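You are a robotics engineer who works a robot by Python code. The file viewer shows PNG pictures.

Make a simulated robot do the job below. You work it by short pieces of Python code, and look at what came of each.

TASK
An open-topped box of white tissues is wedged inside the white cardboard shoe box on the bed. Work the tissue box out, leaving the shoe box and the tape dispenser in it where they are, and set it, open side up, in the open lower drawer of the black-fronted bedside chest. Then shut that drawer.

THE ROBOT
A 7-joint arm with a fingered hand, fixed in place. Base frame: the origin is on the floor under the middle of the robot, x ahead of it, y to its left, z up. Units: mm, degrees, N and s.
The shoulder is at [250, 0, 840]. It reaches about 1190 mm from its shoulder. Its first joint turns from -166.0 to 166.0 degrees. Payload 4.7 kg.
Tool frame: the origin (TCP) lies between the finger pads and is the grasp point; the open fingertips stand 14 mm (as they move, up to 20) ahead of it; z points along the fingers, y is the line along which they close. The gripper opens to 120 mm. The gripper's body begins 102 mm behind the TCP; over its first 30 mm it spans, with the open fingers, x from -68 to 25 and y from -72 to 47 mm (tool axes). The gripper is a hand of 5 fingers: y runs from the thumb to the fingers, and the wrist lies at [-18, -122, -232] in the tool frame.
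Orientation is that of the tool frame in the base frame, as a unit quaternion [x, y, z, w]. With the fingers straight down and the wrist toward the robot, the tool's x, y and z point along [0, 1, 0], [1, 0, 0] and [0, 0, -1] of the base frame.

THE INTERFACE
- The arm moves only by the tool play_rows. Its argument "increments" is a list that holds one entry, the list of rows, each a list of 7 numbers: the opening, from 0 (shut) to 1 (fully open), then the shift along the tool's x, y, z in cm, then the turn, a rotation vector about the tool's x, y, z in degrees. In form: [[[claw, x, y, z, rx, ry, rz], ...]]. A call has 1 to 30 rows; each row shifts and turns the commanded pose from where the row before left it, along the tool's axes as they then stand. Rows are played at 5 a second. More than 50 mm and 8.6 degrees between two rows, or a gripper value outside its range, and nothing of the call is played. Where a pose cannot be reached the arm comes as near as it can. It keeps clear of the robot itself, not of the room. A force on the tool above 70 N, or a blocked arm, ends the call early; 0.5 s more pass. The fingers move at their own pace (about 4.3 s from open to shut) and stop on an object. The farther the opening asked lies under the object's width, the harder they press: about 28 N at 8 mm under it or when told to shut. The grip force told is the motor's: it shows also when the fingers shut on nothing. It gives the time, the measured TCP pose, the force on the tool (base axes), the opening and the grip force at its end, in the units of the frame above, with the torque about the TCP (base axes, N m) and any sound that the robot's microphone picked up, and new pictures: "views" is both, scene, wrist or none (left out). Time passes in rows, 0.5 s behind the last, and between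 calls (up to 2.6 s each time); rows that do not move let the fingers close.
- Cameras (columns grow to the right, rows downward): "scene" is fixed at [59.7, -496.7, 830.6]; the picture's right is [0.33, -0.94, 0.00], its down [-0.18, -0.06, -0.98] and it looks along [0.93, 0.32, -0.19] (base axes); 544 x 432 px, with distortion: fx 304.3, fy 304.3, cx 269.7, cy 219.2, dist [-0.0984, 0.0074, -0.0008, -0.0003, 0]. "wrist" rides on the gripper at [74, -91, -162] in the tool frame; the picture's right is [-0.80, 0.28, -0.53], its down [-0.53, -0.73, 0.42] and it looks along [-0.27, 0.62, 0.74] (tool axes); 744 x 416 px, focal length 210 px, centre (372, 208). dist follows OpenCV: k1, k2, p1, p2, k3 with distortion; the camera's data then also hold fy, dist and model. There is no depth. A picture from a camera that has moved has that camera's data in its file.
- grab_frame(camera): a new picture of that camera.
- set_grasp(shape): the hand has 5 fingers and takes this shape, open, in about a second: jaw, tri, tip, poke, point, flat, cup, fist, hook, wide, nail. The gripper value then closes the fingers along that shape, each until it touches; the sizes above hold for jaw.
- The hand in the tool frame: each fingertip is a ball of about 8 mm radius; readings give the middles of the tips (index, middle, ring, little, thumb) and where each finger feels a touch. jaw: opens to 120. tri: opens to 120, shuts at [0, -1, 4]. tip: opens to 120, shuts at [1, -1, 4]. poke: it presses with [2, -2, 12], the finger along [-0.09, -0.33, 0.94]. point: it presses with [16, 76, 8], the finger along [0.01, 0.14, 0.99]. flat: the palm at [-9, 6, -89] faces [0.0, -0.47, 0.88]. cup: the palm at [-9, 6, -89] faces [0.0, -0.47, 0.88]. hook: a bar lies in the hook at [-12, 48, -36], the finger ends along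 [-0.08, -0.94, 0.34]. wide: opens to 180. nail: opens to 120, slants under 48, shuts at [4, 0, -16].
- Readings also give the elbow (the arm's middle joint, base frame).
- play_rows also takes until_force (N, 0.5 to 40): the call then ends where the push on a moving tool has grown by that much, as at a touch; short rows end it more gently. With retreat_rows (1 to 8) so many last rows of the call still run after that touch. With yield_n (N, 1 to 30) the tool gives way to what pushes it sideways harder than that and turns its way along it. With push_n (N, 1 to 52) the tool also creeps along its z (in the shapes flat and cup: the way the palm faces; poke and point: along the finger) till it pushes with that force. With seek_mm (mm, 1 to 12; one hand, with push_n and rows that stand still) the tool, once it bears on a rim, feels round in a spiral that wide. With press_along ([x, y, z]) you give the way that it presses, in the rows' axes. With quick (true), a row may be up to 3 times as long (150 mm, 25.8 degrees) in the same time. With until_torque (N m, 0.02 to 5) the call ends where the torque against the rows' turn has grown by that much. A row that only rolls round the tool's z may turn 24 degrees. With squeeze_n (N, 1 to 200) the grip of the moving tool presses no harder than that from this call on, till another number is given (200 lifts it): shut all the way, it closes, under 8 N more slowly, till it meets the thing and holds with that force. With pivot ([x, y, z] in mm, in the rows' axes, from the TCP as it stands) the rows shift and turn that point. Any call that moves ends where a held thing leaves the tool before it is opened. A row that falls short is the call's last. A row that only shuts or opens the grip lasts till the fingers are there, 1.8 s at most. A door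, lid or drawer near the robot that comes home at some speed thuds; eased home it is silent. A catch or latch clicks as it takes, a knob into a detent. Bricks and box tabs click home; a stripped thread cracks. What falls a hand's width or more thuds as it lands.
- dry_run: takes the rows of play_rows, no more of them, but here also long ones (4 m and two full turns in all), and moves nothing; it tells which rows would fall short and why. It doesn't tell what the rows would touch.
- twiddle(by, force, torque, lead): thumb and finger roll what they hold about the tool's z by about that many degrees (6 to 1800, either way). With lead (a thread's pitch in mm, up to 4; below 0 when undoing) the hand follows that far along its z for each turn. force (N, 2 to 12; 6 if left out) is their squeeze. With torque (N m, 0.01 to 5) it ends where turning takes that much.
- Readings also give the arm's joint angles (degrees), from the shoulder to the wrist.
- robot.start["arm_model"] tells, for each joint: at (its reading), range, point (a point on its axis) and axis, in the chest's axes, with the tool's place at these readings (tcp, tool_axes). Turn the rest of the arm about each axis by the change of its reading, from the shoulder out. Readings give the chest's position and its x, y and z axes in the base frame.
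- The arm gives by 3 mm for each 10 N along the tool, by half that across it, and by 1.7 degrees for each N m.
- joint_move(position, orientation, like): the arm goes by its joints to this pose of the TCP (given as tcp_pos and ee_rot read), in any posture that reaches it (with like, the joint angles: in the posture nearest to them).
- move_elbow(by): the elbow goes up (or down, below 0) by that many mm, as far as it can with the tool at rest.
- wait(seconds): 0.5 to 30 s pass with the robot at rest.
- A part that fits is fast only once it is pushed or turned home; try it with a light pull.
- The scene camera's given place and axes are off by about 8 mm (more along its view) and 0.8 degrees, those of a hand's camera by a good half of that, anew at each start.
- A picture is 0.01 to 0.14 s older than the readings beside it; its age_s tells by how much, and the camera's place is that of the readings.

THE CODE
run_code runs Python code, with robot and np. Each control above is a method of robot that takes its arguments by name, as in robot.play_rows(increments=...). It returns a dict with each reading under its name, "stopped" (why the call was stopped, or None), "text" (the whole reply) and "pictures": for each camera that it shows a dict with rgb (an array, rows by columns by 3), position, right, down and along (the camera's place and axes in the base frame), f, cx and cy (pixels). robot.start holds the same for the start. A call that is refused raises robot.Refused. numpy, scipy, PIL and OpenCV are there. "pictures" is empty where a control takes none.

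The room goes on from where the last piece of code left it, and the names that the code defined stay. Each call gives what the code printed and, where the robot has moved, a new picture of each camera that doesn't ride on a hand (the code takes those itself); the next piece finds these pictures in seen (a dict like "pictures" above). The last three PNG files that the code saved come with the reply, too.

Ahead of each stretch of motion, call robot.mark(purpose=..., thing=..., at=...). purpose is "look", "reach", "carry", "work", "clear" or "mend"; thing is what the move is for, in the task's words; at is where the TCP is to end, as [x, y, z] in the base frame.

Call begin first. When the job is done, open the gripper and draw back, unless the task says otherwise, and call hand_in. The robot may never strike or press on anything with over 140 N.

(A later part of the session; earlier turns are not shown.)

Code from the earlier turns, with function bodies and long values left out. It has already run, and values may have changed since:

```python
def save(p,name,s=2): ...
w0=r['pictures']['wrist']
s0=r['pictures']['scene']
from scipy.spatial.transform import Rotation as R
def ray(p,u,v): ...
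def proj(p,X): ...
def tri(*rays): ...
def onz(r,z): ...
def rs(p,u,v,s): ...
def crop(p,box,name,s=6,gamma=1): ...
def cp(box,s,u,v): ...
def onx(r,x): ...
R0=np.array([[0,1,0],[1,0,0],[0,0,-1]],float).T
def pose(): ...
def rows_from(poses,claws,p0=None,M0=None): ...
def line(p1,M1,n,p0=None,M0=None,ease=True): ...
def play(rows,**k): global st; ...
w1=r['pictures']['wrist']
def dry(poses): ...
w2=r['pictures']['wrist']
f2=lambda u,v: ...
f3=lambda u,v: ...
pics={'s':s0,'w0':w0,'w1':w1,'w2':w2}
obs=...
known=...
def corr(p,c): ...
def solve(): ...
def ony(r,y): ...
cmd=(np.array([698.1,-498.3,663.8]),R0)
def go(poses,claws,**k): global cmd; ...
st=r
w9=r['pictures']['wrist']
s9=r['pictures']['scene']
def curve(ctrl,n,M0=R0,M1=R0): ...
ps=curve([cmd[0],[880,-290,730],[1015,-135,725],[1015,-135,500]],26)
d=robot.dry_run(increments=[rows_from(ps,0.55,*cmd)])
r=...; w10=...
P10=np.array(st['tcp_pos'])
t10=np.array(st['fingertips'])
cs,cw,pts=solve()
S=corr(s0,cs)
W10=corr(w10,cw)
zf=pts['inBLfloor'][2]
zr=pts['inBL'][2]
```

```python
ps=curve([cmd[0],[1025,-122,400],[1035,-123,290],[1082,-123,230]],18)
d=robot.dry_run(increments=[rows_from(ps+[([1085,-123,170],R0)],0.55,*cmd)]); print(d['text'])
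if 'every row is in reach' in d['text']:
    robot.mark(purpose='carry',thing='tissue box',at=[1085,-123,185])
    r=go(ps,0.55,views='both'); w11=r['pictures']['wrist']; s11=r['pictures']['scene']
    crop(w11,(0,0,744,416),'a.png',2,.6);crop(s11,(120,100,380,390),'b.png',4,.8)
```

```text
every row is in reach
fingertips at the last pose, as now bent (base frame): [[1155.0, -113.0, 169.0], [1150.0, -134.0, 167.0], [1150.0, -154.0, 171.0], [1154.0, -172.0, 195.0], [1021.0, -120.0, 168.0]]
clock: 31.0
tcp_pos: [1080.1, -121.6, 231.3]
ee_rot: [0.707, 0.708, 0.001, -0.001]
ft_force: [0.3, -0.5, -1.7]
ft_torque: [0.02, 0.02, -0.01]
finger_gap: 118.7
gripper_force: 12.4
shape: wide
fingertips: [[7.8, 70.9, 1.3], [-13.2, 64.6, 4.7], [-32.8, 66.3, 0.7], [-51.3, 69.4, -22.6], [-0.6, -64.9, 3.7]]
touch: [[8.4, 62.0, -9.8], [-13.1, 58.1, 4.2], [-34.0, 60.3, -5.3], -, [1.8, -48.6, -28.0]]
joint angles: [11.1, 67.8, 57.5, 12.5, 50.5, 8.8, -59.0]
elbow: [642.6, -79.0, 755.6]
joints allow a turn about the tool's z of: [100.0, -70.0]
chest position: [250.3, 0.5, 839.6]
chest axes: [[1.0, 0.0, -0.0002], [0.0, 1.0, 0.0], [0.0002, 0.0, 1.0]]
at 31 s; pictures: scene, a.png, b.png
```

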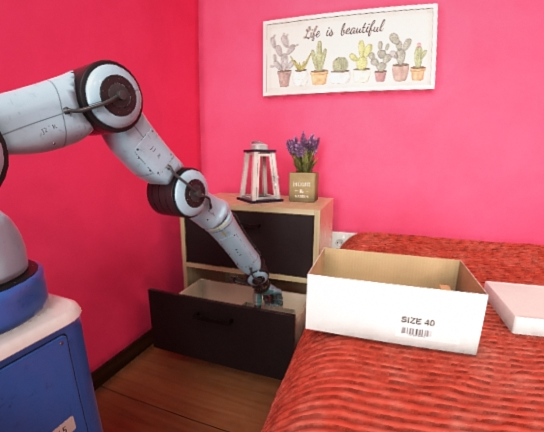

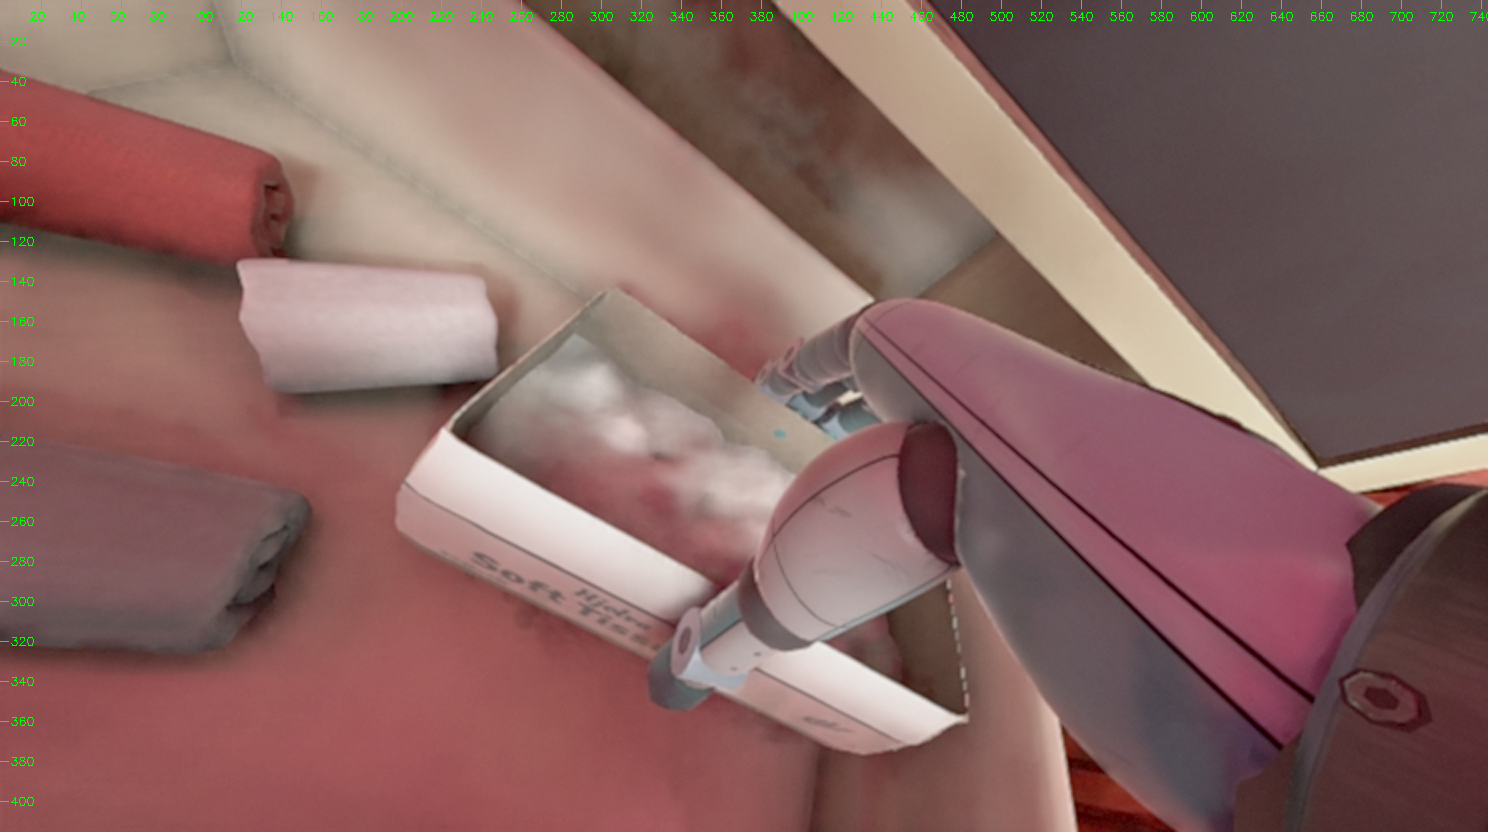

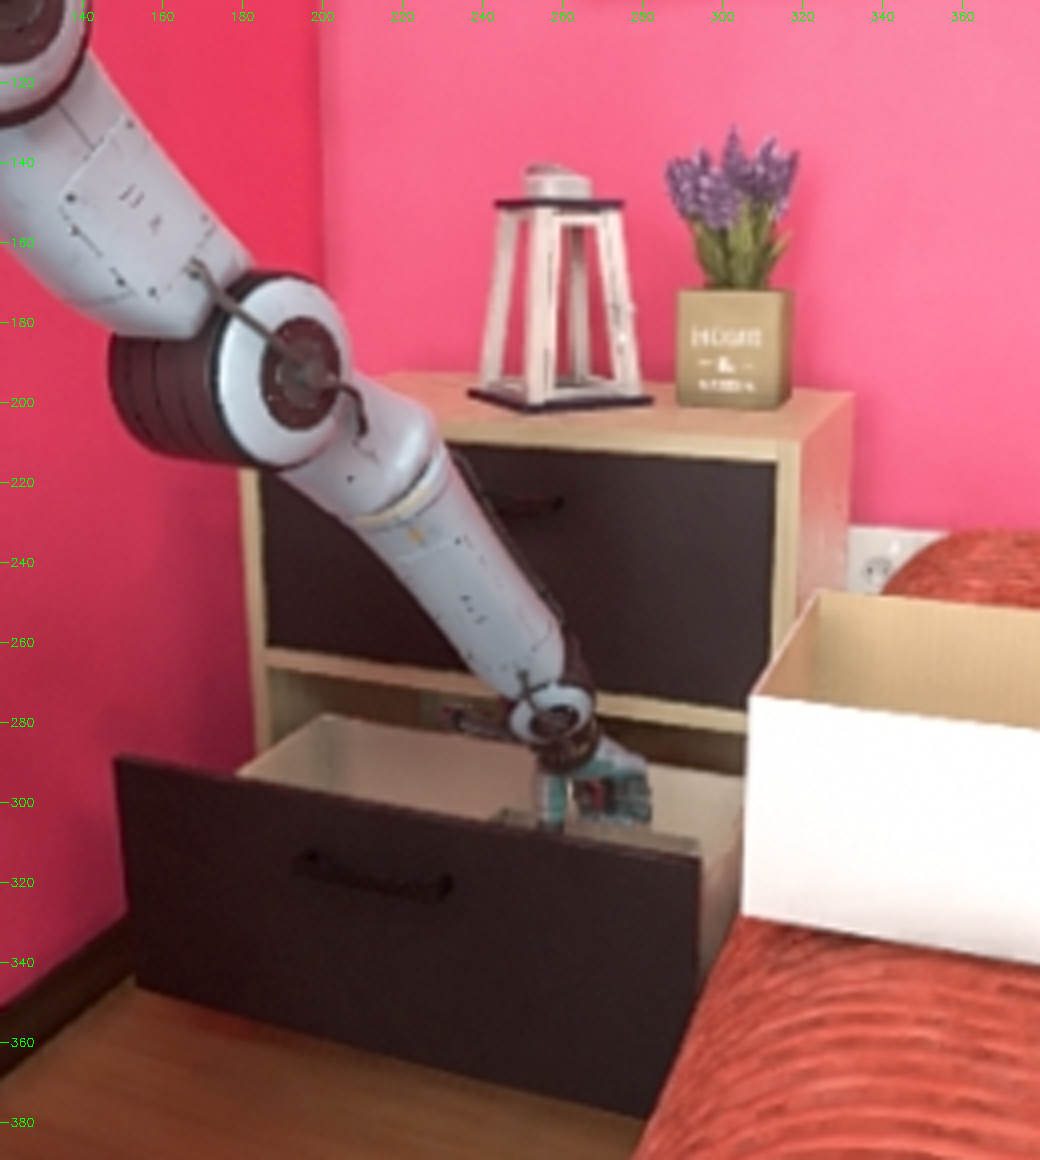

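```python
W11=corr(w11,cw);W0=corr(w0,cw);W1=corr(w1,cw);W2=corr(w2,cw)
print('white end low',tri(rs(W11,497,375,2),rs(W1,494,297,2),rs(W0,599,363,2)))
print('white end top',tri(rs(W11,484,279,2),rs(W1,490,268,2),rs(W0,595,337,2)))
print('floor corner',tri(rs(W11,235,62,2),rs(W10,361,287,2),rs(W1,409,202,2)))
for z in (130,140): print(onz(rs(W11,815,780,2),z),onz(rs(W11,560,285,2),z))
print(onz(rs(W11,1065,750,2),273),onz(rs(W11,975,780,2),273),onz(rs(W11,312,510,2),160),onz(rs(W11,272,595,2),150))
```

```text
white end low (array([1122.6,   16. ,  144.4]), [3.6, 3.3, 0.4])
white end top (array([1160.9,   51.7,  162.4]), [3.9, 3.2, 1.5])
floor corner (array([1217.8,  249.2,  128.4]), [7.4, 3.6, 4.9])
[1003.9 -273.6  130. ] [1222.2   28.9  130. ]
[1003.6 -265.2  140. ] [1213.5   25.8  140. ]
[1040.1 -281.2  273. ] [1015.8 -222.2  273. ] [1022.7   23.1  160. ] [993.2  14.1 150. ]
at 31 s; pictures: none, as the robot has not moved
```

```python
robot.mark(purpose='carry',thing='tissue box',at=[1086,-125,180])
r=go(line([1086,-125,176],R0,13,*cmd,ease=False),0.55,until_force=3.5,views='both'); w12=r['pictures']['wrist']; s12=r['pictures']['scene']
crop(w12,(0,0,744,416),'a.png',2,.6);crop(s12,(180,220,340,360),'b.png',7,.7)
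```

```text
clock: 33.6
tcp_pos: [1084.4, -122.9, 197.1]
ee_rot: [0.708, 0.706, 0.002, 0.0]
ft_force: [-0.2, 0.6, -1.8]
ft_torque: [0.01, -0.03, -0.02]
finger_gap: 116.4
gripper_force: 11.8
shape: wide
fingertips: [[7.7, 68.9, 2.2], [-13.6, 66.0, 5.8], [-33.0, 65.1, 1.1], [-51.3, 69.4, -22.6], [0.4, -65.0, 3.8]]
touch: [[8.1, 61.7, -10.3], [-12.5, 57.6, 4.0], [-32.6, 59.2, -5.4], -, [0.6, -56.0, 1.6]]
joint angles: [11.2, 74.7, 51.9, 11.7, 53.7, 8.5, -62.2]
elbow: [646.0, -79.2, 723.5]
joints allow a turn about the tool's z of: [90.0, -60.0]
chest position: [250.3, 0.5, 839.6]
chest axes: [[1.0, 0.0, -0.0002], [0.0, 1.0, 0.0], [0.0002, 0.0, 1.0]]
stopped in row 10: the force on the tool changed by as much as was asked; the commanded pose now lies on the row's line, as far along as the tool got
at 34 s; pictures: scene, a.png, b.png
```

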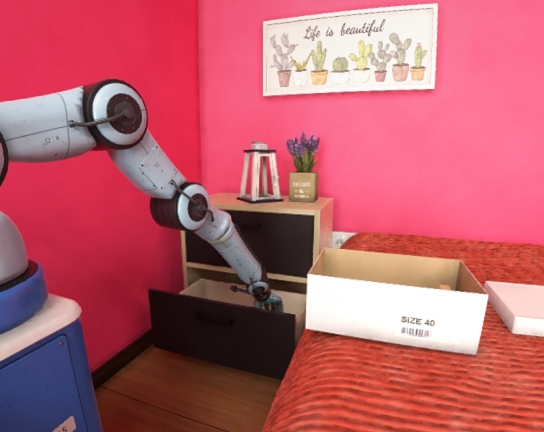

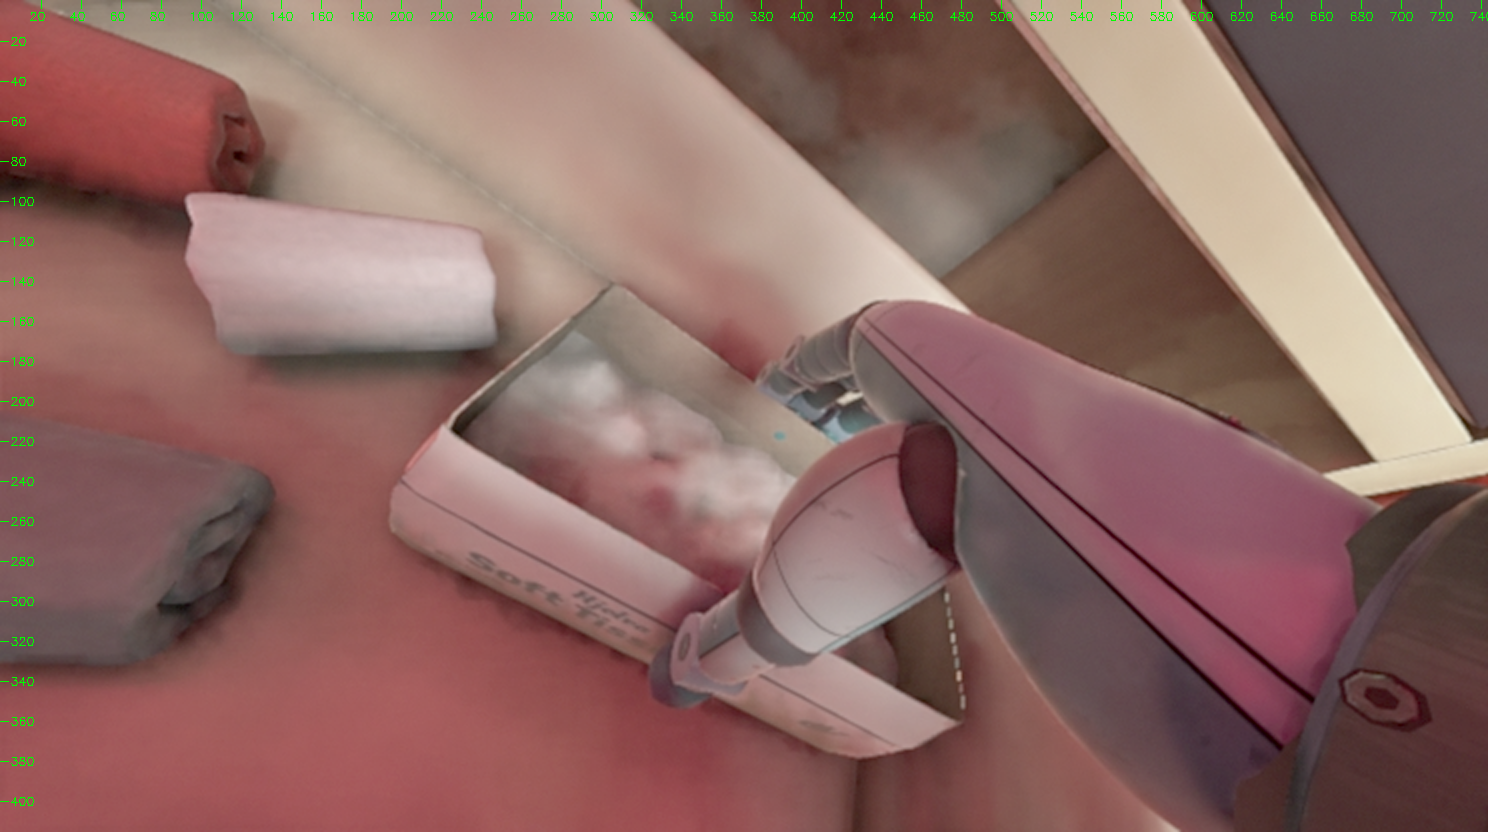

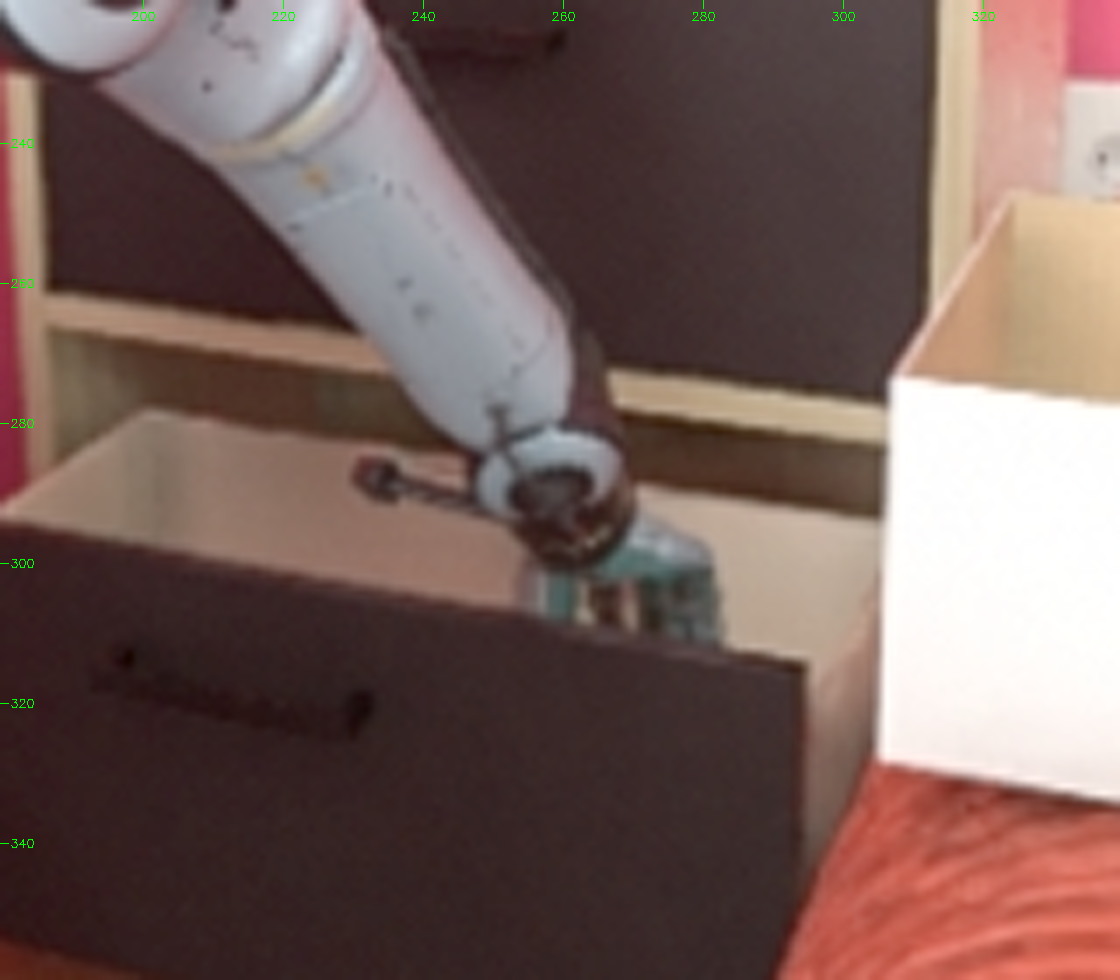

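```python
robot.mark(purpose='carry',thing='tissue box',at=[1082,-123,180])
r=go(line([1082,-123,180],R0,7,*cmd,ease=False),0.55,squeeze_n=4,until_force=9,views='both'); w13=r['pictures']['wrist']; s13=r['pictures']['scene']
crop(w13,(0,0,744,416),'a.png',2,.6);crop(s13,(180,220,340,360),'b.png',7,.7)
```

```text
clock: 35.6
tcp_pos: [1084.4, -122.9, 190.6]
ee_rot: [0.707, 0.707, 0.003, 0.005]
ft_force: [0.4, -0.1, -0.5]
ft_torque: [0.03, -0.19, 0.01]
finger_gap: 121.2
gripper_force: 4.0
shape: wide
fingertips: [[7.5, 73.8, 0.5], [-12.2, 67.2, 4.4], [-32.6, 66.4, 0.4], [-51.3, 69.4, -22.6], [0.5, -68.2, 2.8]]
touch: [[9.2, 61.4, -18.3], [-12.7, 60.1, 6.9], -, -, [2.3, -50.8, -27.8]]
joint angles: [11.2, 76.0, 51.6, 10.7, 54.3, 8.2, -62.9]
elbow: [647.0, -76.8, 719.1]
joints allow a turn about the tool's z of: [90.0, -60.0]
chest position: [250.2, 0.5, 839.6]
chest axes: [[1.0, 0.0, -0.0001], [0.0, 1.0, 0.0], [0.0001, 0.0, 1.0]]
stopped in row 7: the force on the tool changed by as much as was asked; the commanded pose now lies on the row's line, as far along as the tool got
at 36 s; pictures: scene, a.png, b.png
```

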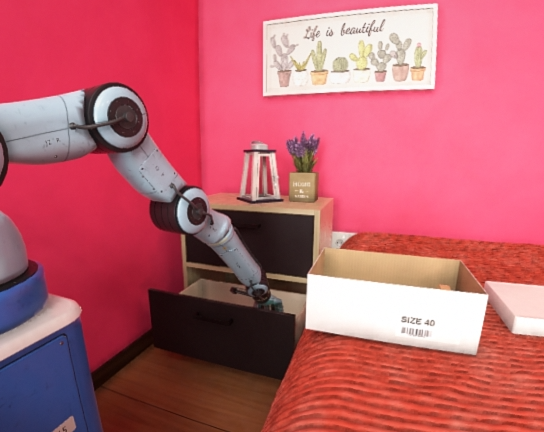

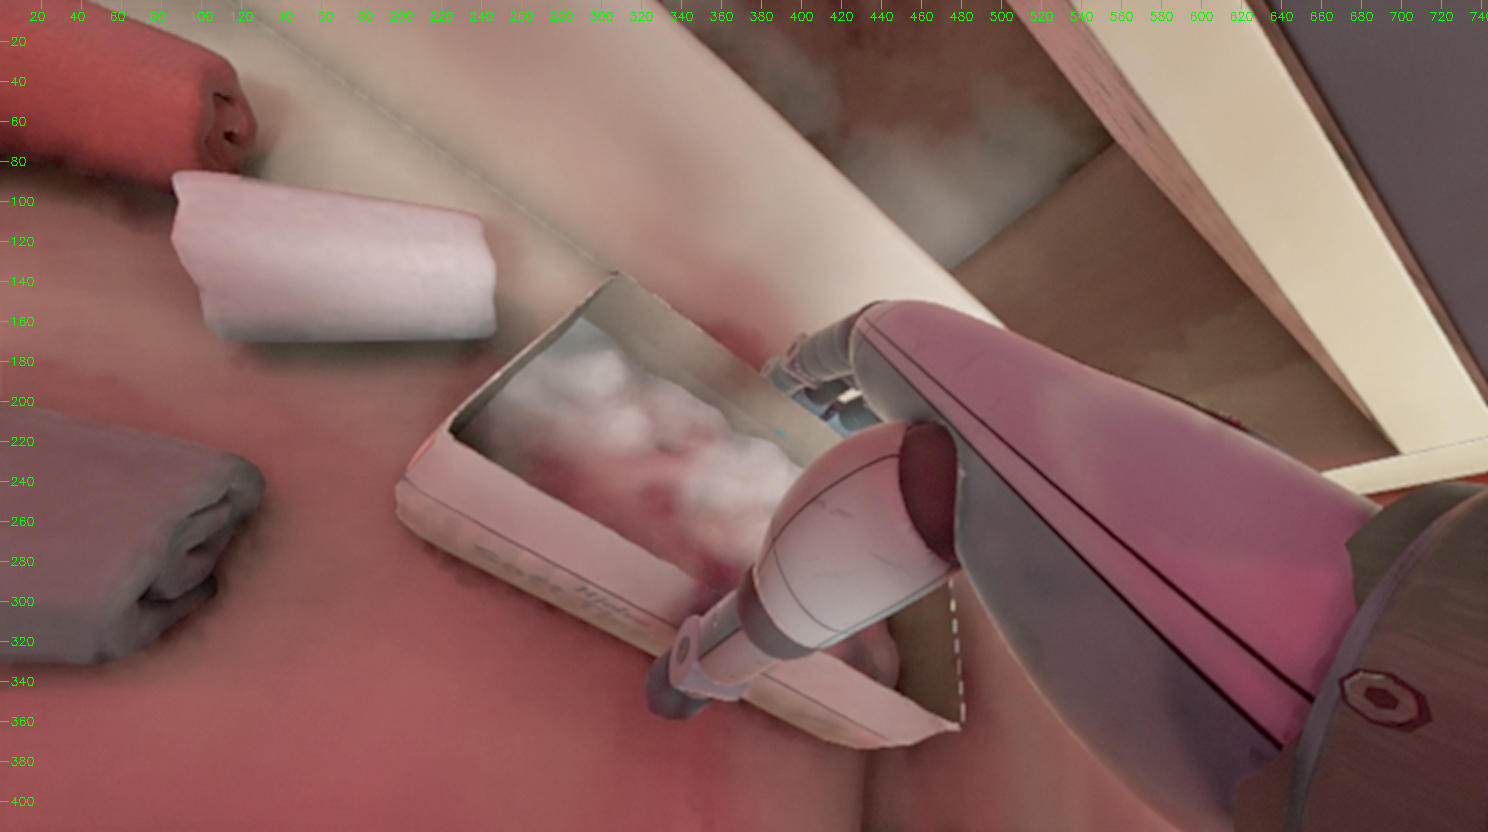

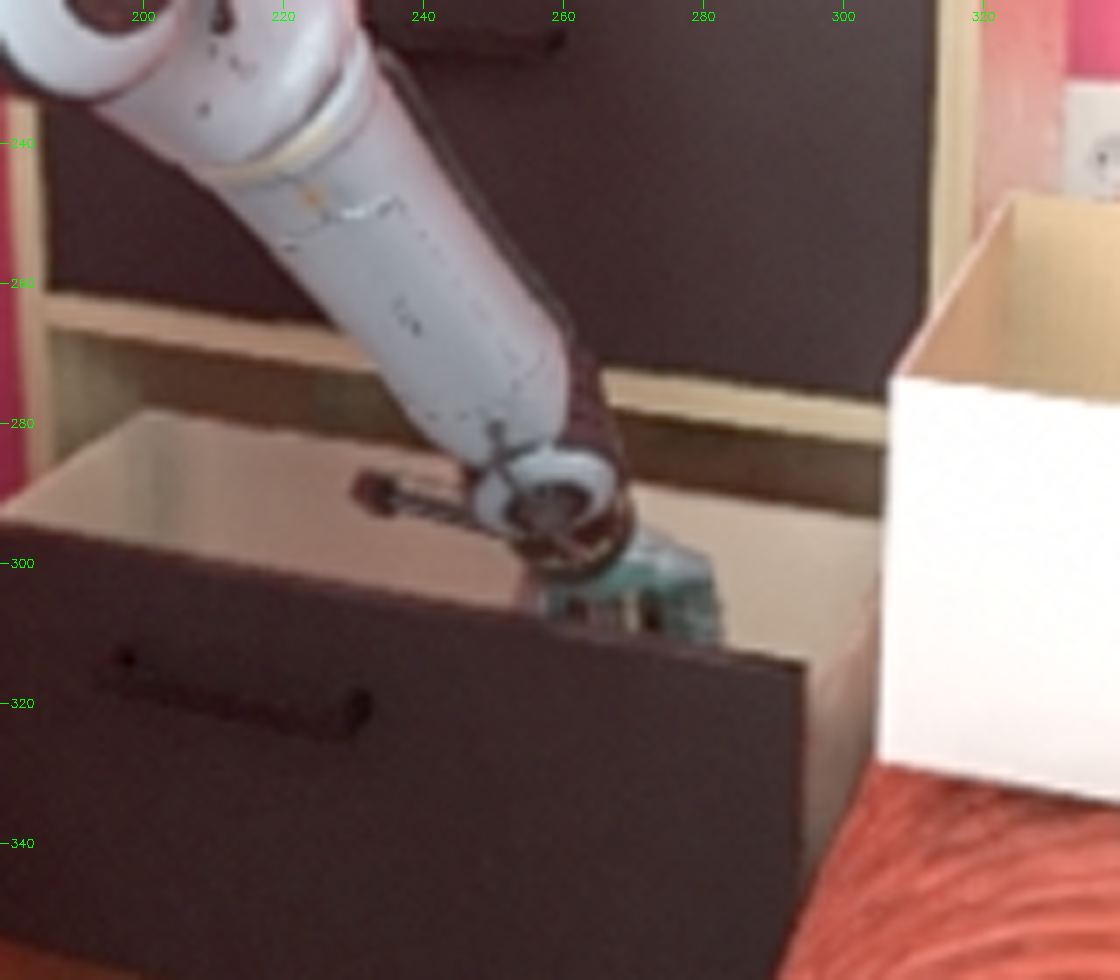

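```python
robot.mark(purpose='clear',thing='tissue box',at=[1084,-123,190])
r=play([[0.72,0,0,0,0,0,0],[0.82,0,0,0,0,0,0]],views='both'); w14=r['pictures']['wrist']
crop(w14,(0,0,744,416),'a.png',2,.6)
cmd=pose()
def pitch(a): return R.from_euler('y',-a,degrees=True).as_matrix()@R0
for a in (0,10,20):
    M=pitch(a); tip=M@np.array([-13,135,-23.])
    p1=np.array([845,-12,258])-tip; p2=np.array([1155,-12,258])-tip
    d=robot.dry_run(increments=[rows_from([([1084,-123,240],R0),([1020,-123,330],R0),([1000,-110,410],R0),([760,-40,410],R0),(p1,M),(p2,M)],0.82)]); print(a,p1.round(),p2.round(),d['text'])
```

```text
clock: 37.8
tcp_pos: [1082.4, -122.9, 190.1]
ee_rot: [0.707, 0.707, -0.001, -0.003]
ft_force: [-0.5, -0.2, -0.8]
mean force: [0.11, 0.05, 0.16]
ft_torque: [0.02, 0.02, -0.02]
finger_gap: 148.2
gripper_force: 0.0
shape: wide
fingertips: [[6.2, 81.5, -5.4], [-14.1, 81.7, -3.8], [-33.5, 83.3, -7.4], [-50.3, 76.5, -28.6], [0.0, -83.0, -6.2]]
joint angles: [11.2, 75.9, 50.3, 12.6, 53.7, 8.4, -62.3]
elbow: [650.5, -77.3, 721.9]
joints allow a turn about the tool's z of: [90.0, -60.0]
chest position: [250.2, 0.5, 839.6]
chest axes: [[1.0, 0.0, -0.0001], [0.0, 1.0, 0.0], [0.0001, 0.0, 1.0]]
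0 [710.   1. 235.] [1.02e+03 1.00e+00 2.35e+02] would fall short: row 5, 6 (row 5: joint 3, 5, 7 at its end (1 is at the shoulder); short by 152.0 mm and 1.0 degrees; another posture of the arm reaches the last pose)
fingertips at the last pose, as now bent (base frame): [[1102.0, 8.0, 241.0], [1102.0, -13.0, 240.0], [1103.0, -32.0, 244.0], [1097.0, -49.0, 265.0], [937.0, 1.0, 241.0]]
10 [716.   1. 212.] [1.026e+03 1.000e+00 2.120e+02] would fall short: row 5, 6 (row 5: joint 3, 5, 7 at its end (1 is at the shoulder); short by 157.0 mm and 9.0 degrees; another posture of the arm reaches the last pose)
fingertips at the last pose, as now bent (base frame): [[1106.0, 8.0, 232.0], [1106.0, -13.0, 231.0], [1107.0, -32.0, 235.0], [1097.0, -49.0, 254.0], [943.0, 1.0, 203.0]]
20 [726.   1. 190.] [1.036e+03 1.000e+00 1.900e+02] would fall short: row 5, 6 (row 5: joint 3, 5, 7 at its end (1 is at the shoulder); short by 182.0 mm and 17.0 degrees; another posture of the arm reaches the last pose)
fingertips at the last pose, as now bent (base frame): [[1112.0, 8.0, 224.0], [1112.0, -13.0, 223.0], [1111.0, -32.0, 227.0], [1099.0, -49.0, 244.0], [956.0, 1.0, 168.0]]
at 38 s; pictures: scene, a.png
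```

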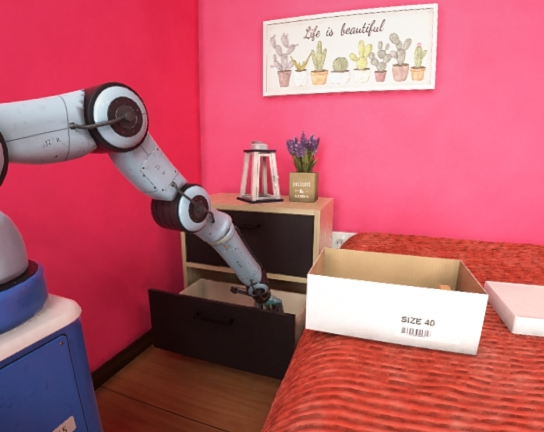

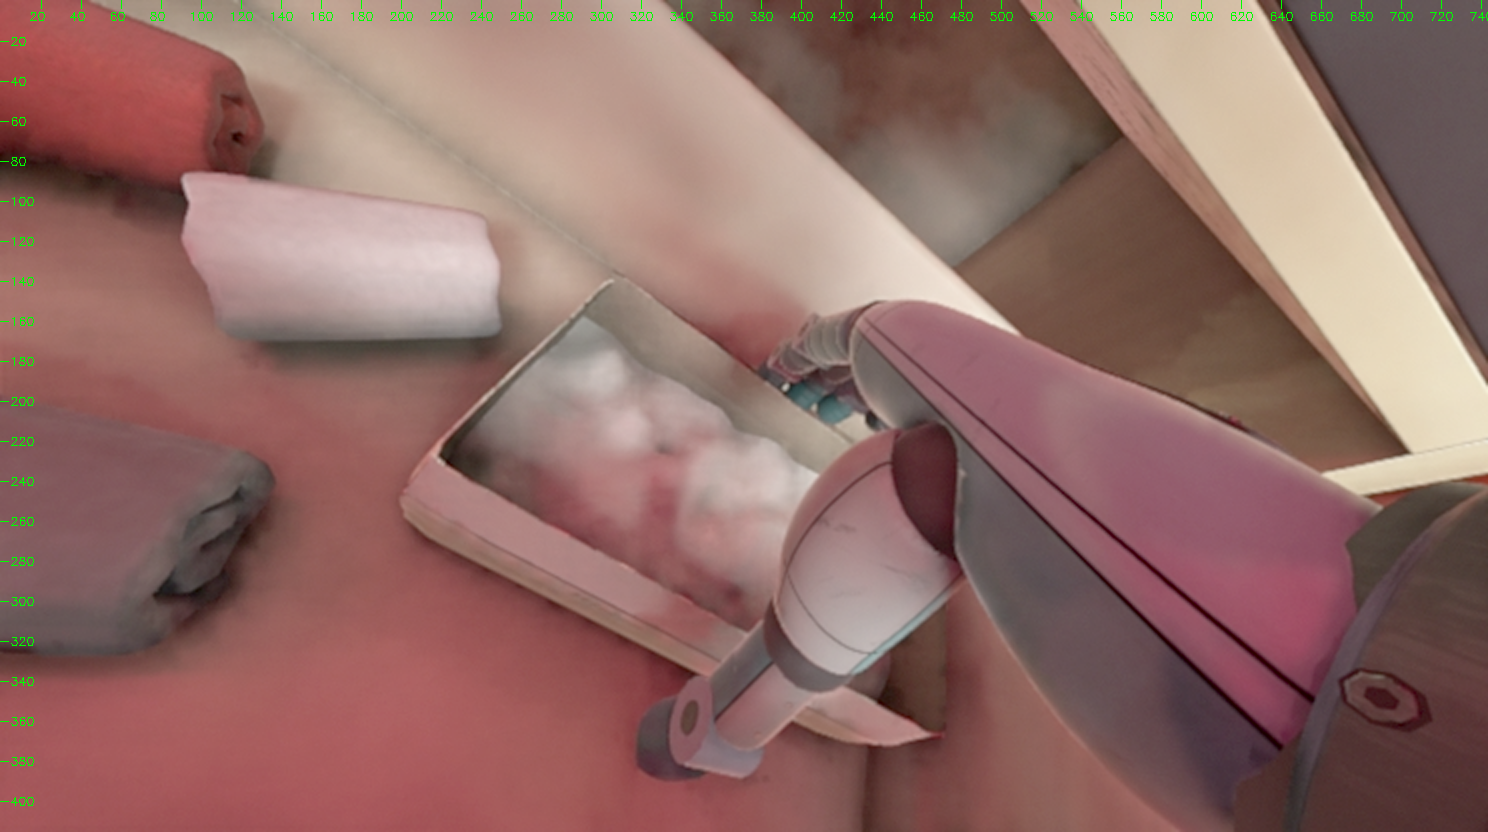

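```python
def ori(a,yaw=0): return R.from_euler('z',yaw,degrees=True).as_matrix()@pitch(a)
for name,tl,z in [('flat',[-13,135,-23.],335),('flat',[-13,135,-23.],270),('fist',[-15,49,-60.],308)]:
  for y in (-12,-130):
    for a,yaw in [(0,0),(0,20),(0,35),(-10,20),(20,20)]:
        M=ori(a,yaw); tip=M@np.array(tl)
        p1=np.array([840,y,z])-tip; p2=np.array([1155,y,z])-tip
        d=robot.dry_run(increments=[rows_from([([1084,-123,240],R0),([1020,-123,330],R0),([1000,-110,410],R0),([p1[0]+30,p1[1],410],M),(p1,M),(p2,M)],0.82)]); print(name,z,y,a,yaw,p1.round(),d['text'].split('\n')[0][:130])
```

```text
flat 335 -12 0 0 [705.   1. 312.] would fall short: row 4, 5, 6 (row 4: joint 3, 5 at its end (1 is at the shoulder); short by 69.0 mm and 1.0 degrees; another post
flat 335 -12 0 20 [709. -46. 312.] every row is in reach
flat 335 -12 0 35 [722. -79. 312.] every row is in reach
flat 335 -12 -10 20 [707. -47. 336.] every row is in reach
flat 335 -12 20 20 [724. -40. 267.] would fall short: row 5, 6 (row 5: joint 3, 7 at its end (1 is at the shoulder); short by 135.0 mm and 1.0 degrees; another postur
flat 335 -130 0 0 [ 705. -117.  312.] every row is in reach
flat 335 -130 0 20 [ 709. -164.  312.] every row is in reach
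flat 335 -130 0 35 [ 722. -197.  312.] every row is in reach
flat 335 -130 -10 20 [ 707. -165.  336.] every row is in reach
flat 335 -130 20 20 [ 724. -158.  267.] every row is in reach
flat 270 -12 0 0 [705.   1. 247.] would fall short: row 4, 5, 6 (row 4: joint 3, 5 at its end (1 is at the shoulder); short by 69.0 mm and 1.0 degrees; another post
flat 270 -12 0 20 [709. -46. 247.] every row is in reach
flat 270 -12 0 35 [722. -79. 247.] every row is in reach
flat 270 -12 -10 20 [707. -47. 271.] every row is in reach
flat 270 -12 20 20 [724. -40. 202.] would fall short: row 5, 6 (row 5: joint 3, 7 at its end (1 is at the shoulder); short by 201.0 mm and 1.0 degrees; another postur
flat 270 -130 0 0 [ 705. -117.  247.] would fall short: row 5 (row 5: joint 3, 7 at its end (1 is at the shoulder); short by 32.0 mm and 2.0 degrees; another posture of
flat 270 -130 0 20 [ 709. -164.  247.] every row is in reach
flat 270 -130 0 35 [ 722. -197.  247.] every row is in reach
flat 270 -130 -10 20 [ 707. -165.  271.] every row is in reach
flat 270 -130 20 20 [ 724. -158.  202.] every row is in reach
fist 308 -12 0 0 [791.   3. 248.] would fall short: row 4, 5, 6 (row 4: joint 3, 5 at its end (1 is at the shoulder); short by 22.0 mm and 1.0 degrees; another post
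fist 308 -12 0 20 [789. -15. 248.] every row is in reach
fist 308 -12 0 35 [791. -28. 248.] every row is in reach
fist 308 -12 -10 20 [780. -18. 257.] every row is in reach
fist 308 -12 20 20 [811.  -7. 235.] would fall short: row 5 (row 5: joint 3, 7 at its end (1 is at the shoulder); short by 12.0 mm and 1.0 degrees; another posture of
fist 308 -130 0 0 [ 791. -115.  248.] every row is in reach
fist 308 -130 0 20 [ 789. -133.  248.] every row is in reach
fist 308 -130 0 35 [ 791. -146.  248.] every row is in reach
fist 308 -130 -10 20 [ 780. -136.  257.] every row is in reach
fist 308 -130 20 20 [ 811. -125.  235.] every row is in reach
at 38 s; pictures: scene
```

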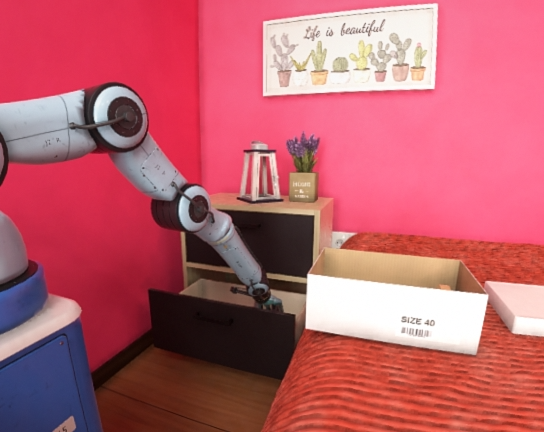

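```python
ps=curve([cmd[0],[1084,-123,290],[1030,-124,270],[1035,-126,410],[950,-130,412]],16)
print(np.array([p for p,_ in ps]).round())
Mp=ori(3,5); tip=Mp@np.array([-13,135,-23.]); p1=np.array([852,-160,320])-tip; p2=np.array([1155,-160,320])-tip
d=robot.dry_run(increments=[rows_from(ps+[([p1[0]+20,p1[1],400],Mp),(p1,Mp),(p2,Mp)],0.82,*cmd)]); print(p1,d['text'])
```

```text
[[1082. -123.  193.]
 [1082. -123.  202.]
 [1081. -123.  215.]
 [1078. -123.  233.]
 [1072. -123.  253.]
 [1063. -124.  274.]
 [1052. -124.  296.]
 [1041. -125.  319.]
 [1029. -125.  342.]
 [1017. -126.  363.]
 [1004. -127.  382.]
 [ 989. -128.  397.]
 [ 974. -129.  406.]
 [ 962. -129.  411.]
 [ 953. -130.  412.]
 [ 950. -130.  412.]]
[ 717.76414633 -158.69445755  289.96616661] every row is in reach
fingertips at the last pose, as now bent (base frame): [[1101.0, -144.0, 300.0], [1103.0, -165.0, 299.0], [1106.0, -184.0, 303.0], [1100.0, -202.0, 324.0], [938.0, -166.0, 292.0]]
at 38 s; pictures: scene
```

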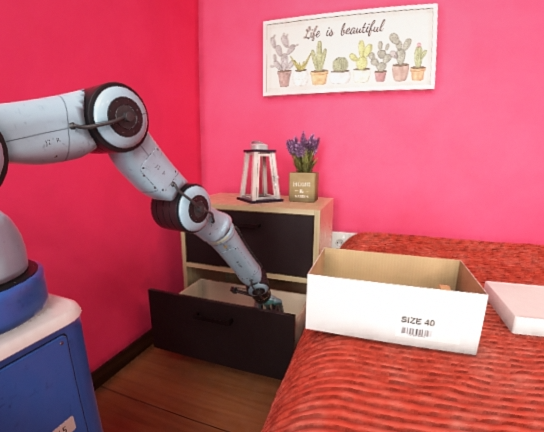

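```python
from scipy.ndimage import gaussian_filter1d
def poly(wp,n,sm=15,M0=R0,M1=R0):
    wp=np.array(wp,float); L=np.r_[0,np.cumsum(np.linalg.norm(np.diff(wp,axis=0),axis=1))]
    s=np.linspace(0,L[-1],int(L[-1])); P=np.stack([np.interp(s,L,wp[:,j]) for j in range(3)],1)
    k=min(4*sm,len(P)-1); E=np.vstack([2*P[0]-P[k:0:-1],P,2*P[-1]-P[-2:-k-2:-1]]); P=gaussian_filter1d(E,sm,axis=0)[k:-k]
    L=np.r_[0,np.cumsum(np.linalg.norm(np.diff(P,axis=0),axis=1))]; rv=R.from_matrix(M0.T@M1).as_rotvec(); out=[]
    for i in range(1,n+1):
        u=i/n; q=u*u*(3-2*u)
        out.append((np.array([np.interp(q*L[-1],L,P[:,j]) for j in range(3)]),M0@R.from_rotvec(rv*q).as_matrix()))
    return out
ps=poly([cmd[0],[1082,-123,238],[1027,-124,280],[1022,-126,405],[965,-130,418]],16)
print(np.array([p for p,_ in ps]).round())
robot.mark(purpose='clear',thing='tissue box',at=[965,-130,418])
r=go(ps,[0.82]*5+[0.66]*11,squeeze_n=200,views='both'); w15=r['pictures']['wrist']
crop(w15,(0,0,744,416),'a.png',2,.6)
```

```text
[[1082. -123.  193.]
 [1082. -123.  202.]
 [1082. -123.  217.]
 [1078. -123.  234.]
 [1064. -123.  251.]
 [1045. -124.  266.]
 [1030. -124.  287.]
 [1026. -125.  313.]
 [1025. -125.  340.]
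 [1024. -125.  366.]
 [1021. -126.  390.]
 [1008. -127.  406.]
 [ 991. -128.  412.]
 [ 977. -129.  415.]
 [ 968. -130.  417.]
 [ 965. -130.  418.]]
clock: 41.5
tcp_pos: [965.2, -131.3, 418.1]
ee_rot: [0.708, 0.706, 0.003, 0.004]
ft_force: [-0.8, -0.1, -0.9]
ft_torque: [-0.02, 0.0, -0.02]
finger_gap: 113.8
gripper_force: 0.1
shape: wide
fingertips: [[7.8, 64.9, 5.3], [-13.2, 67.9, 4.4], [-32.6, 69.1, -0.2], [-50.4, 67.0, -22.5], [-0.3, -68.4, 2.2]]
joint angles: [14.0, 18.9, 89.9, 30.7, 65.7, 9.1, -76.6]
elbow: [536.7, -71.8, 951.5]
joints allow a turn about the tool's z of: [150.0, -160.0]
chest position: [250.2, 0.5, 839.6]
chest axes: [[1.0, 0.0, -0.0001], [0.0, 1.0, 0.0], [0.0001, 0.0, 1.0]]
at 42 s; pictures: scene, a.png
```

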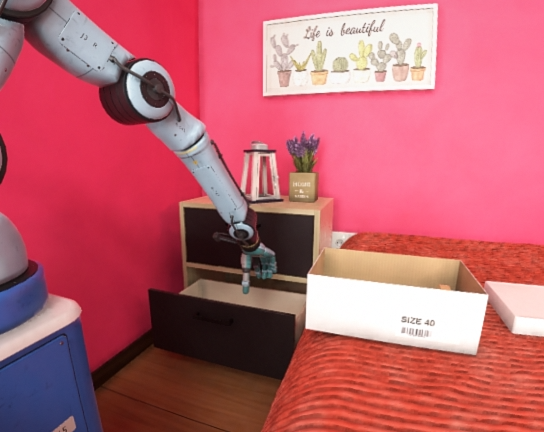

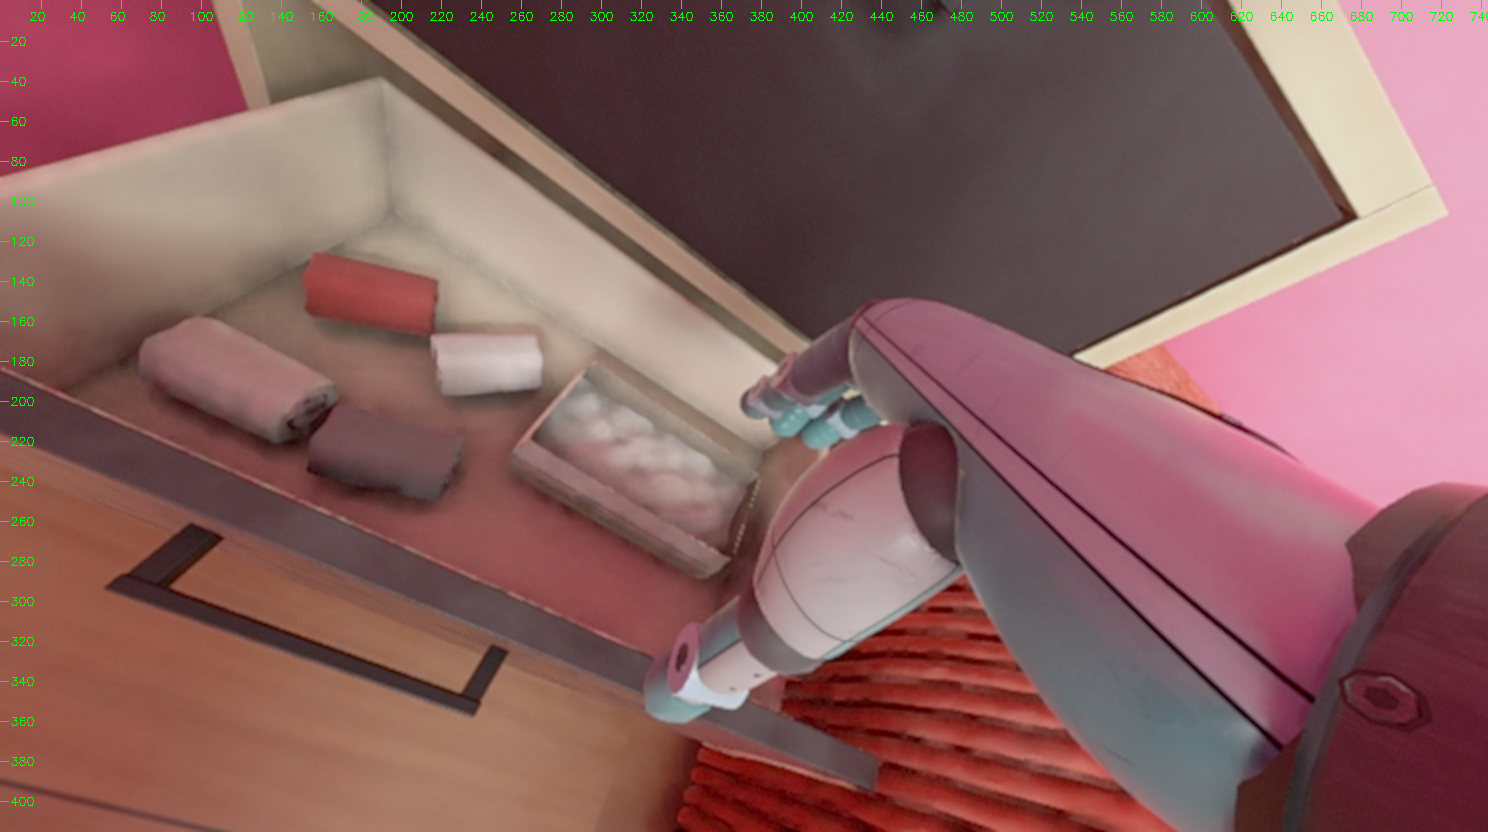

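```python
robot.mark(purpose='reach',thing='lower drawer',at=[float(x) for x in p1.round()])
r=robot.set_grasp(shape='flat'); st=r; print(r['text'])
ps=poly([cmd[0],[716,-158,392],p1],16,sm=20,M1=Mp)
print(np.array([p for p,_ in ps]).round())
d=robot.dry_run(increments=[rows_from(ps+[(p2,Mp)],1.0,*cmd)]); print(d['text'])
if 'every row is in reach' in d['text']:
    r=go(ps,1.0,views='both'); w16=r['pictures']['wrist']; s16=r['pictures']['scene']
    crop(w16,(0,0,744,416),'a.png',2,.6);crop(s16,(0,100,380,432),'b.png',3,.7)
```

```text
clock: 42.4
tcp_pos: [965.1, -131.3, 417.8]
ee_rot: [0.708, 0.706, 0.002, 0.003]
ft_force: [-0.2, 0.2, 1.2]
ft_torque: [0.02, -0.02, -0.02]
finger_gap: 0.0
gripper_force: 0.1
shape: flat
fingertips: [[13.6, 111.4, -25.2], [-12.4, 124.4, -19.8], [-38.5, 110.8, -23.4], [-64.2, 88.5, -41.3], [56.1, 63.7, -53.3]]
joint angles: [13.9, 19.0, 89.7, 30.9, 65.7, 9.1, -76.6]
elbow: [536.5, -70.1, 954.1]
chest position: [250.2, 0.5, 839.6]
chest axes: [[1.0, 0.0, -0.0001], [0.0, 1.0, 0.0], [0.0001, 0.0, 1.0]]
[[ 961. -130.  418.]
 [ 950. -132.  416.]
 [ 934. -134.  415.]
 [ 912. -136.  412.]
 [ 886. -139.  410.]
 [ 858. -142.  407.]
 [ 827. -145.  404.]
 [ 796. -149.  400.]
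 [ 764. -153.  397.]
 [ 734. -156.  391.]
 [ 718. -158.  369.]
 [ 717. -158.  343.]
 [ 717. -158.  322.]
 [ 718. -159.  305.]
 [ 718. -159.  294.]
 [ 718. -159.  290.]]
every row is in reach
fingertips at the last pose, as now bent (base frame): [[1129.0, -135.0, 322.0], [1144.0, -160.0, 318.0], [1135.0, -186.0, 320.0], [1113.0, -214.0, 336.0], [1076.0, -97.0, 348.0]]
clock: 46.1
tcp_pos: [717.2, -159.1, 289.3]
ee_rot: [0.675, 0.737, 0.019, 0.02]
ft_force: [-0.8, 0.0, -0.6]
ft_torque: [-0.01, 0.0, 0.01]
finger_gap: 114.5
gripper_force: 0.0
shape: flat
fingertips: [[13.9, 113.6, -29.1], [-13.2, 126.5, -23.2], [-39.4, 115.5, -27.9], [-65.1, 87.0, -40.7], [48.0, 68.4, -56.4]]
joint angles: [29.3, 18.1, 94.7, 59.5, 139.7, 33.9, -172.6]
elbow: [496.8, -139.0, 938.6]
joints allow a turn about the tool's z of: [0.0, -130.0]
chest position: [250.2, 0.5, 839.6]
chest axes: [[1.0, 0.0, -0.0001], [0.0, 1.0, 0.0], [0.0001, 0.0, 1.0]]
at 46 s; pictures: scene, a.png, b.png
```

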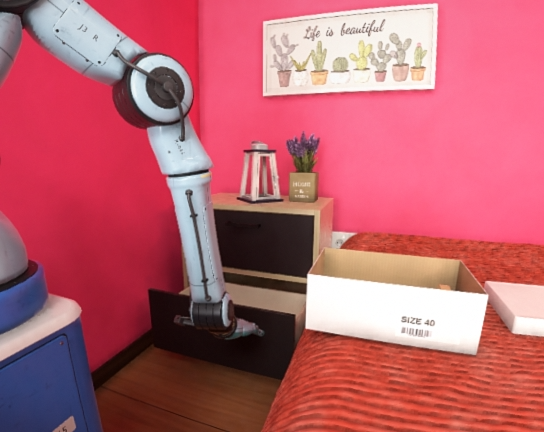

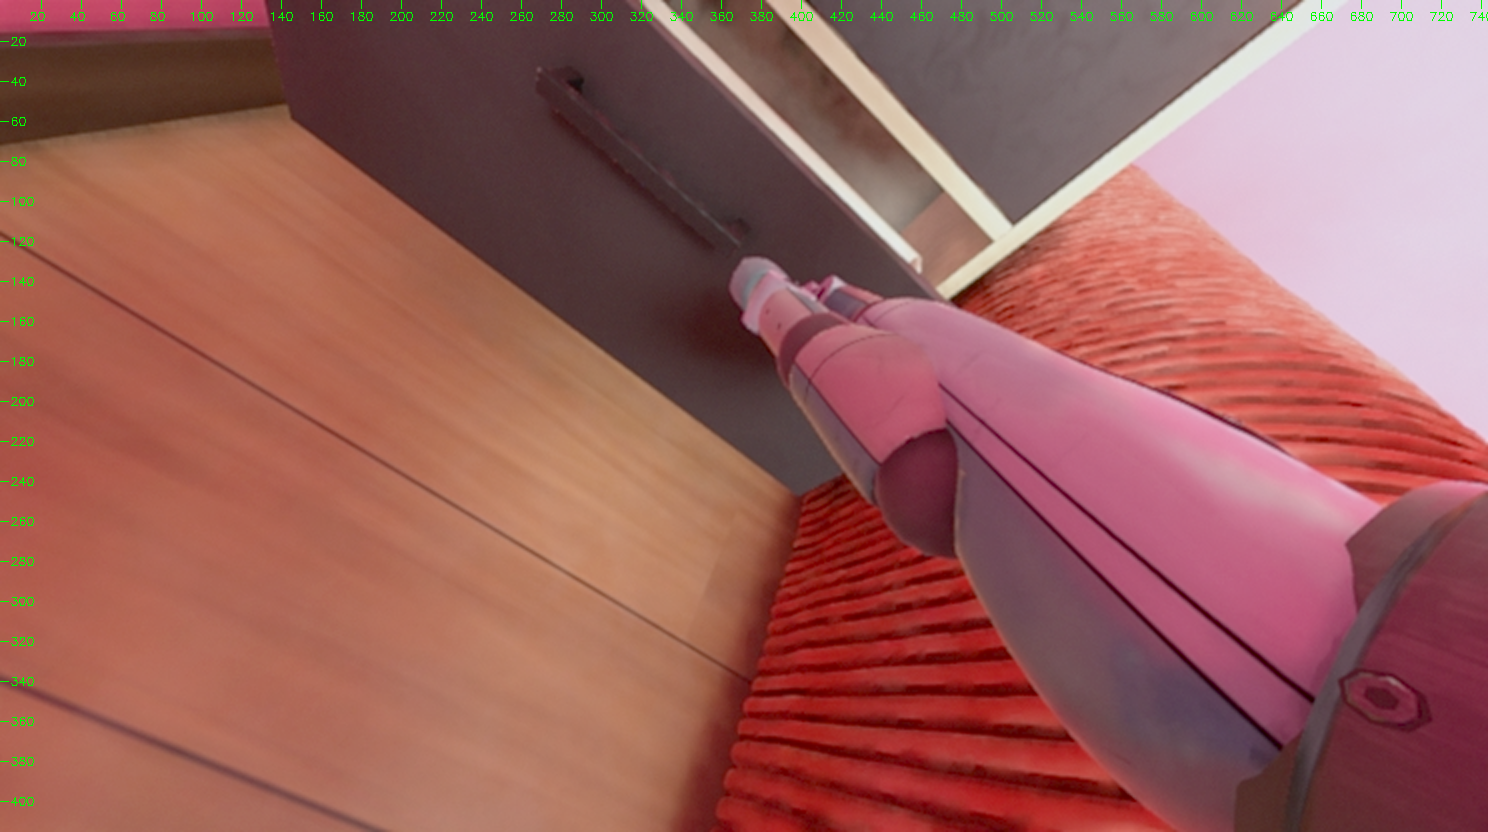

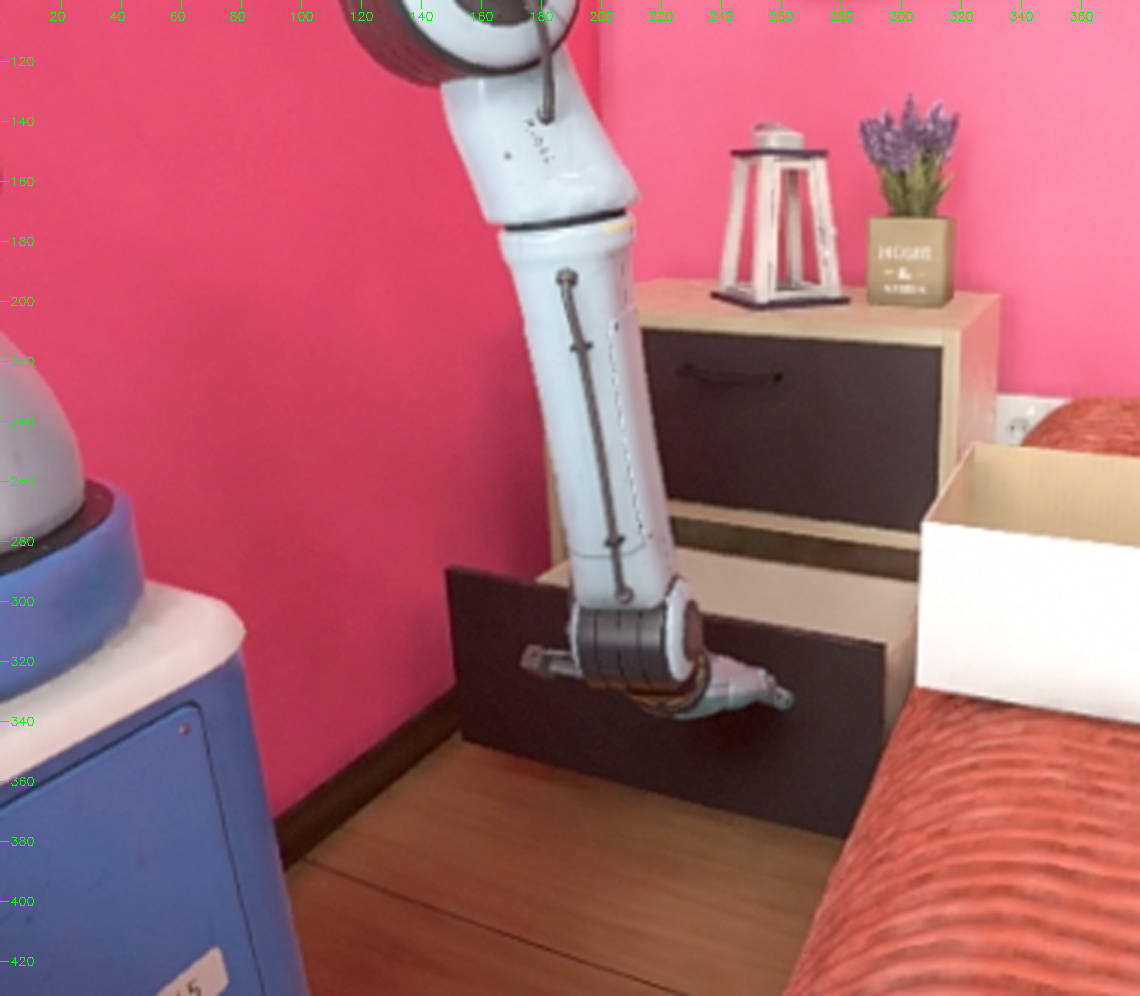

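```python
robot.mark(purpose='work',thing='lower drawer',at=[1015,-159,290])
r=go(line([985,p1[1],p1[2]],Mp,28,*cmd),1.0,views='both'); w17=r['pictures']['wrist']; s17=r['pictures']['scene']
crop(w17,(0,0,744,416),'a.png',2,.6);crop(s17,(120,100,380,390),'b.png',4,.7)
```

```text
clock: 52.2
tcp_pos: [985.2, -158.6, 291.5]
ee_rot: [0.676, 0.737, 0.02, 0.021]
ft_force: [0.2, 0.2, 1.2]
ft_torque: [0.01, -0.01, -0.03]
finger_gap: 114.5
gripper_force: 0.0
shape: flat
fingertips: [[13.9, 113.6, -29.1], [-13.8, 125.8, -22.7], [-39.4, 115.5, -27.9], [-65.1, 87.0, -40.7], [48.0, 68.4, -56.4]]
joint angles: [17.2, 47.0, 64.5, 40.5, 125.5, 17.3, -144.3]
elbow: [620.7, -116.0, 880.5]
joints allow a turn about the tool's z of: [10.0, -150.0]
chest position: [250.2, 0.5, 839.6]
chest axes: [[1.0, 0.0, -0.0001], [0.0, 1.0, 0.0], [0.0001, 0.0, 1.0]]
at 52 s; pictures: scene, a.png, b.png
```

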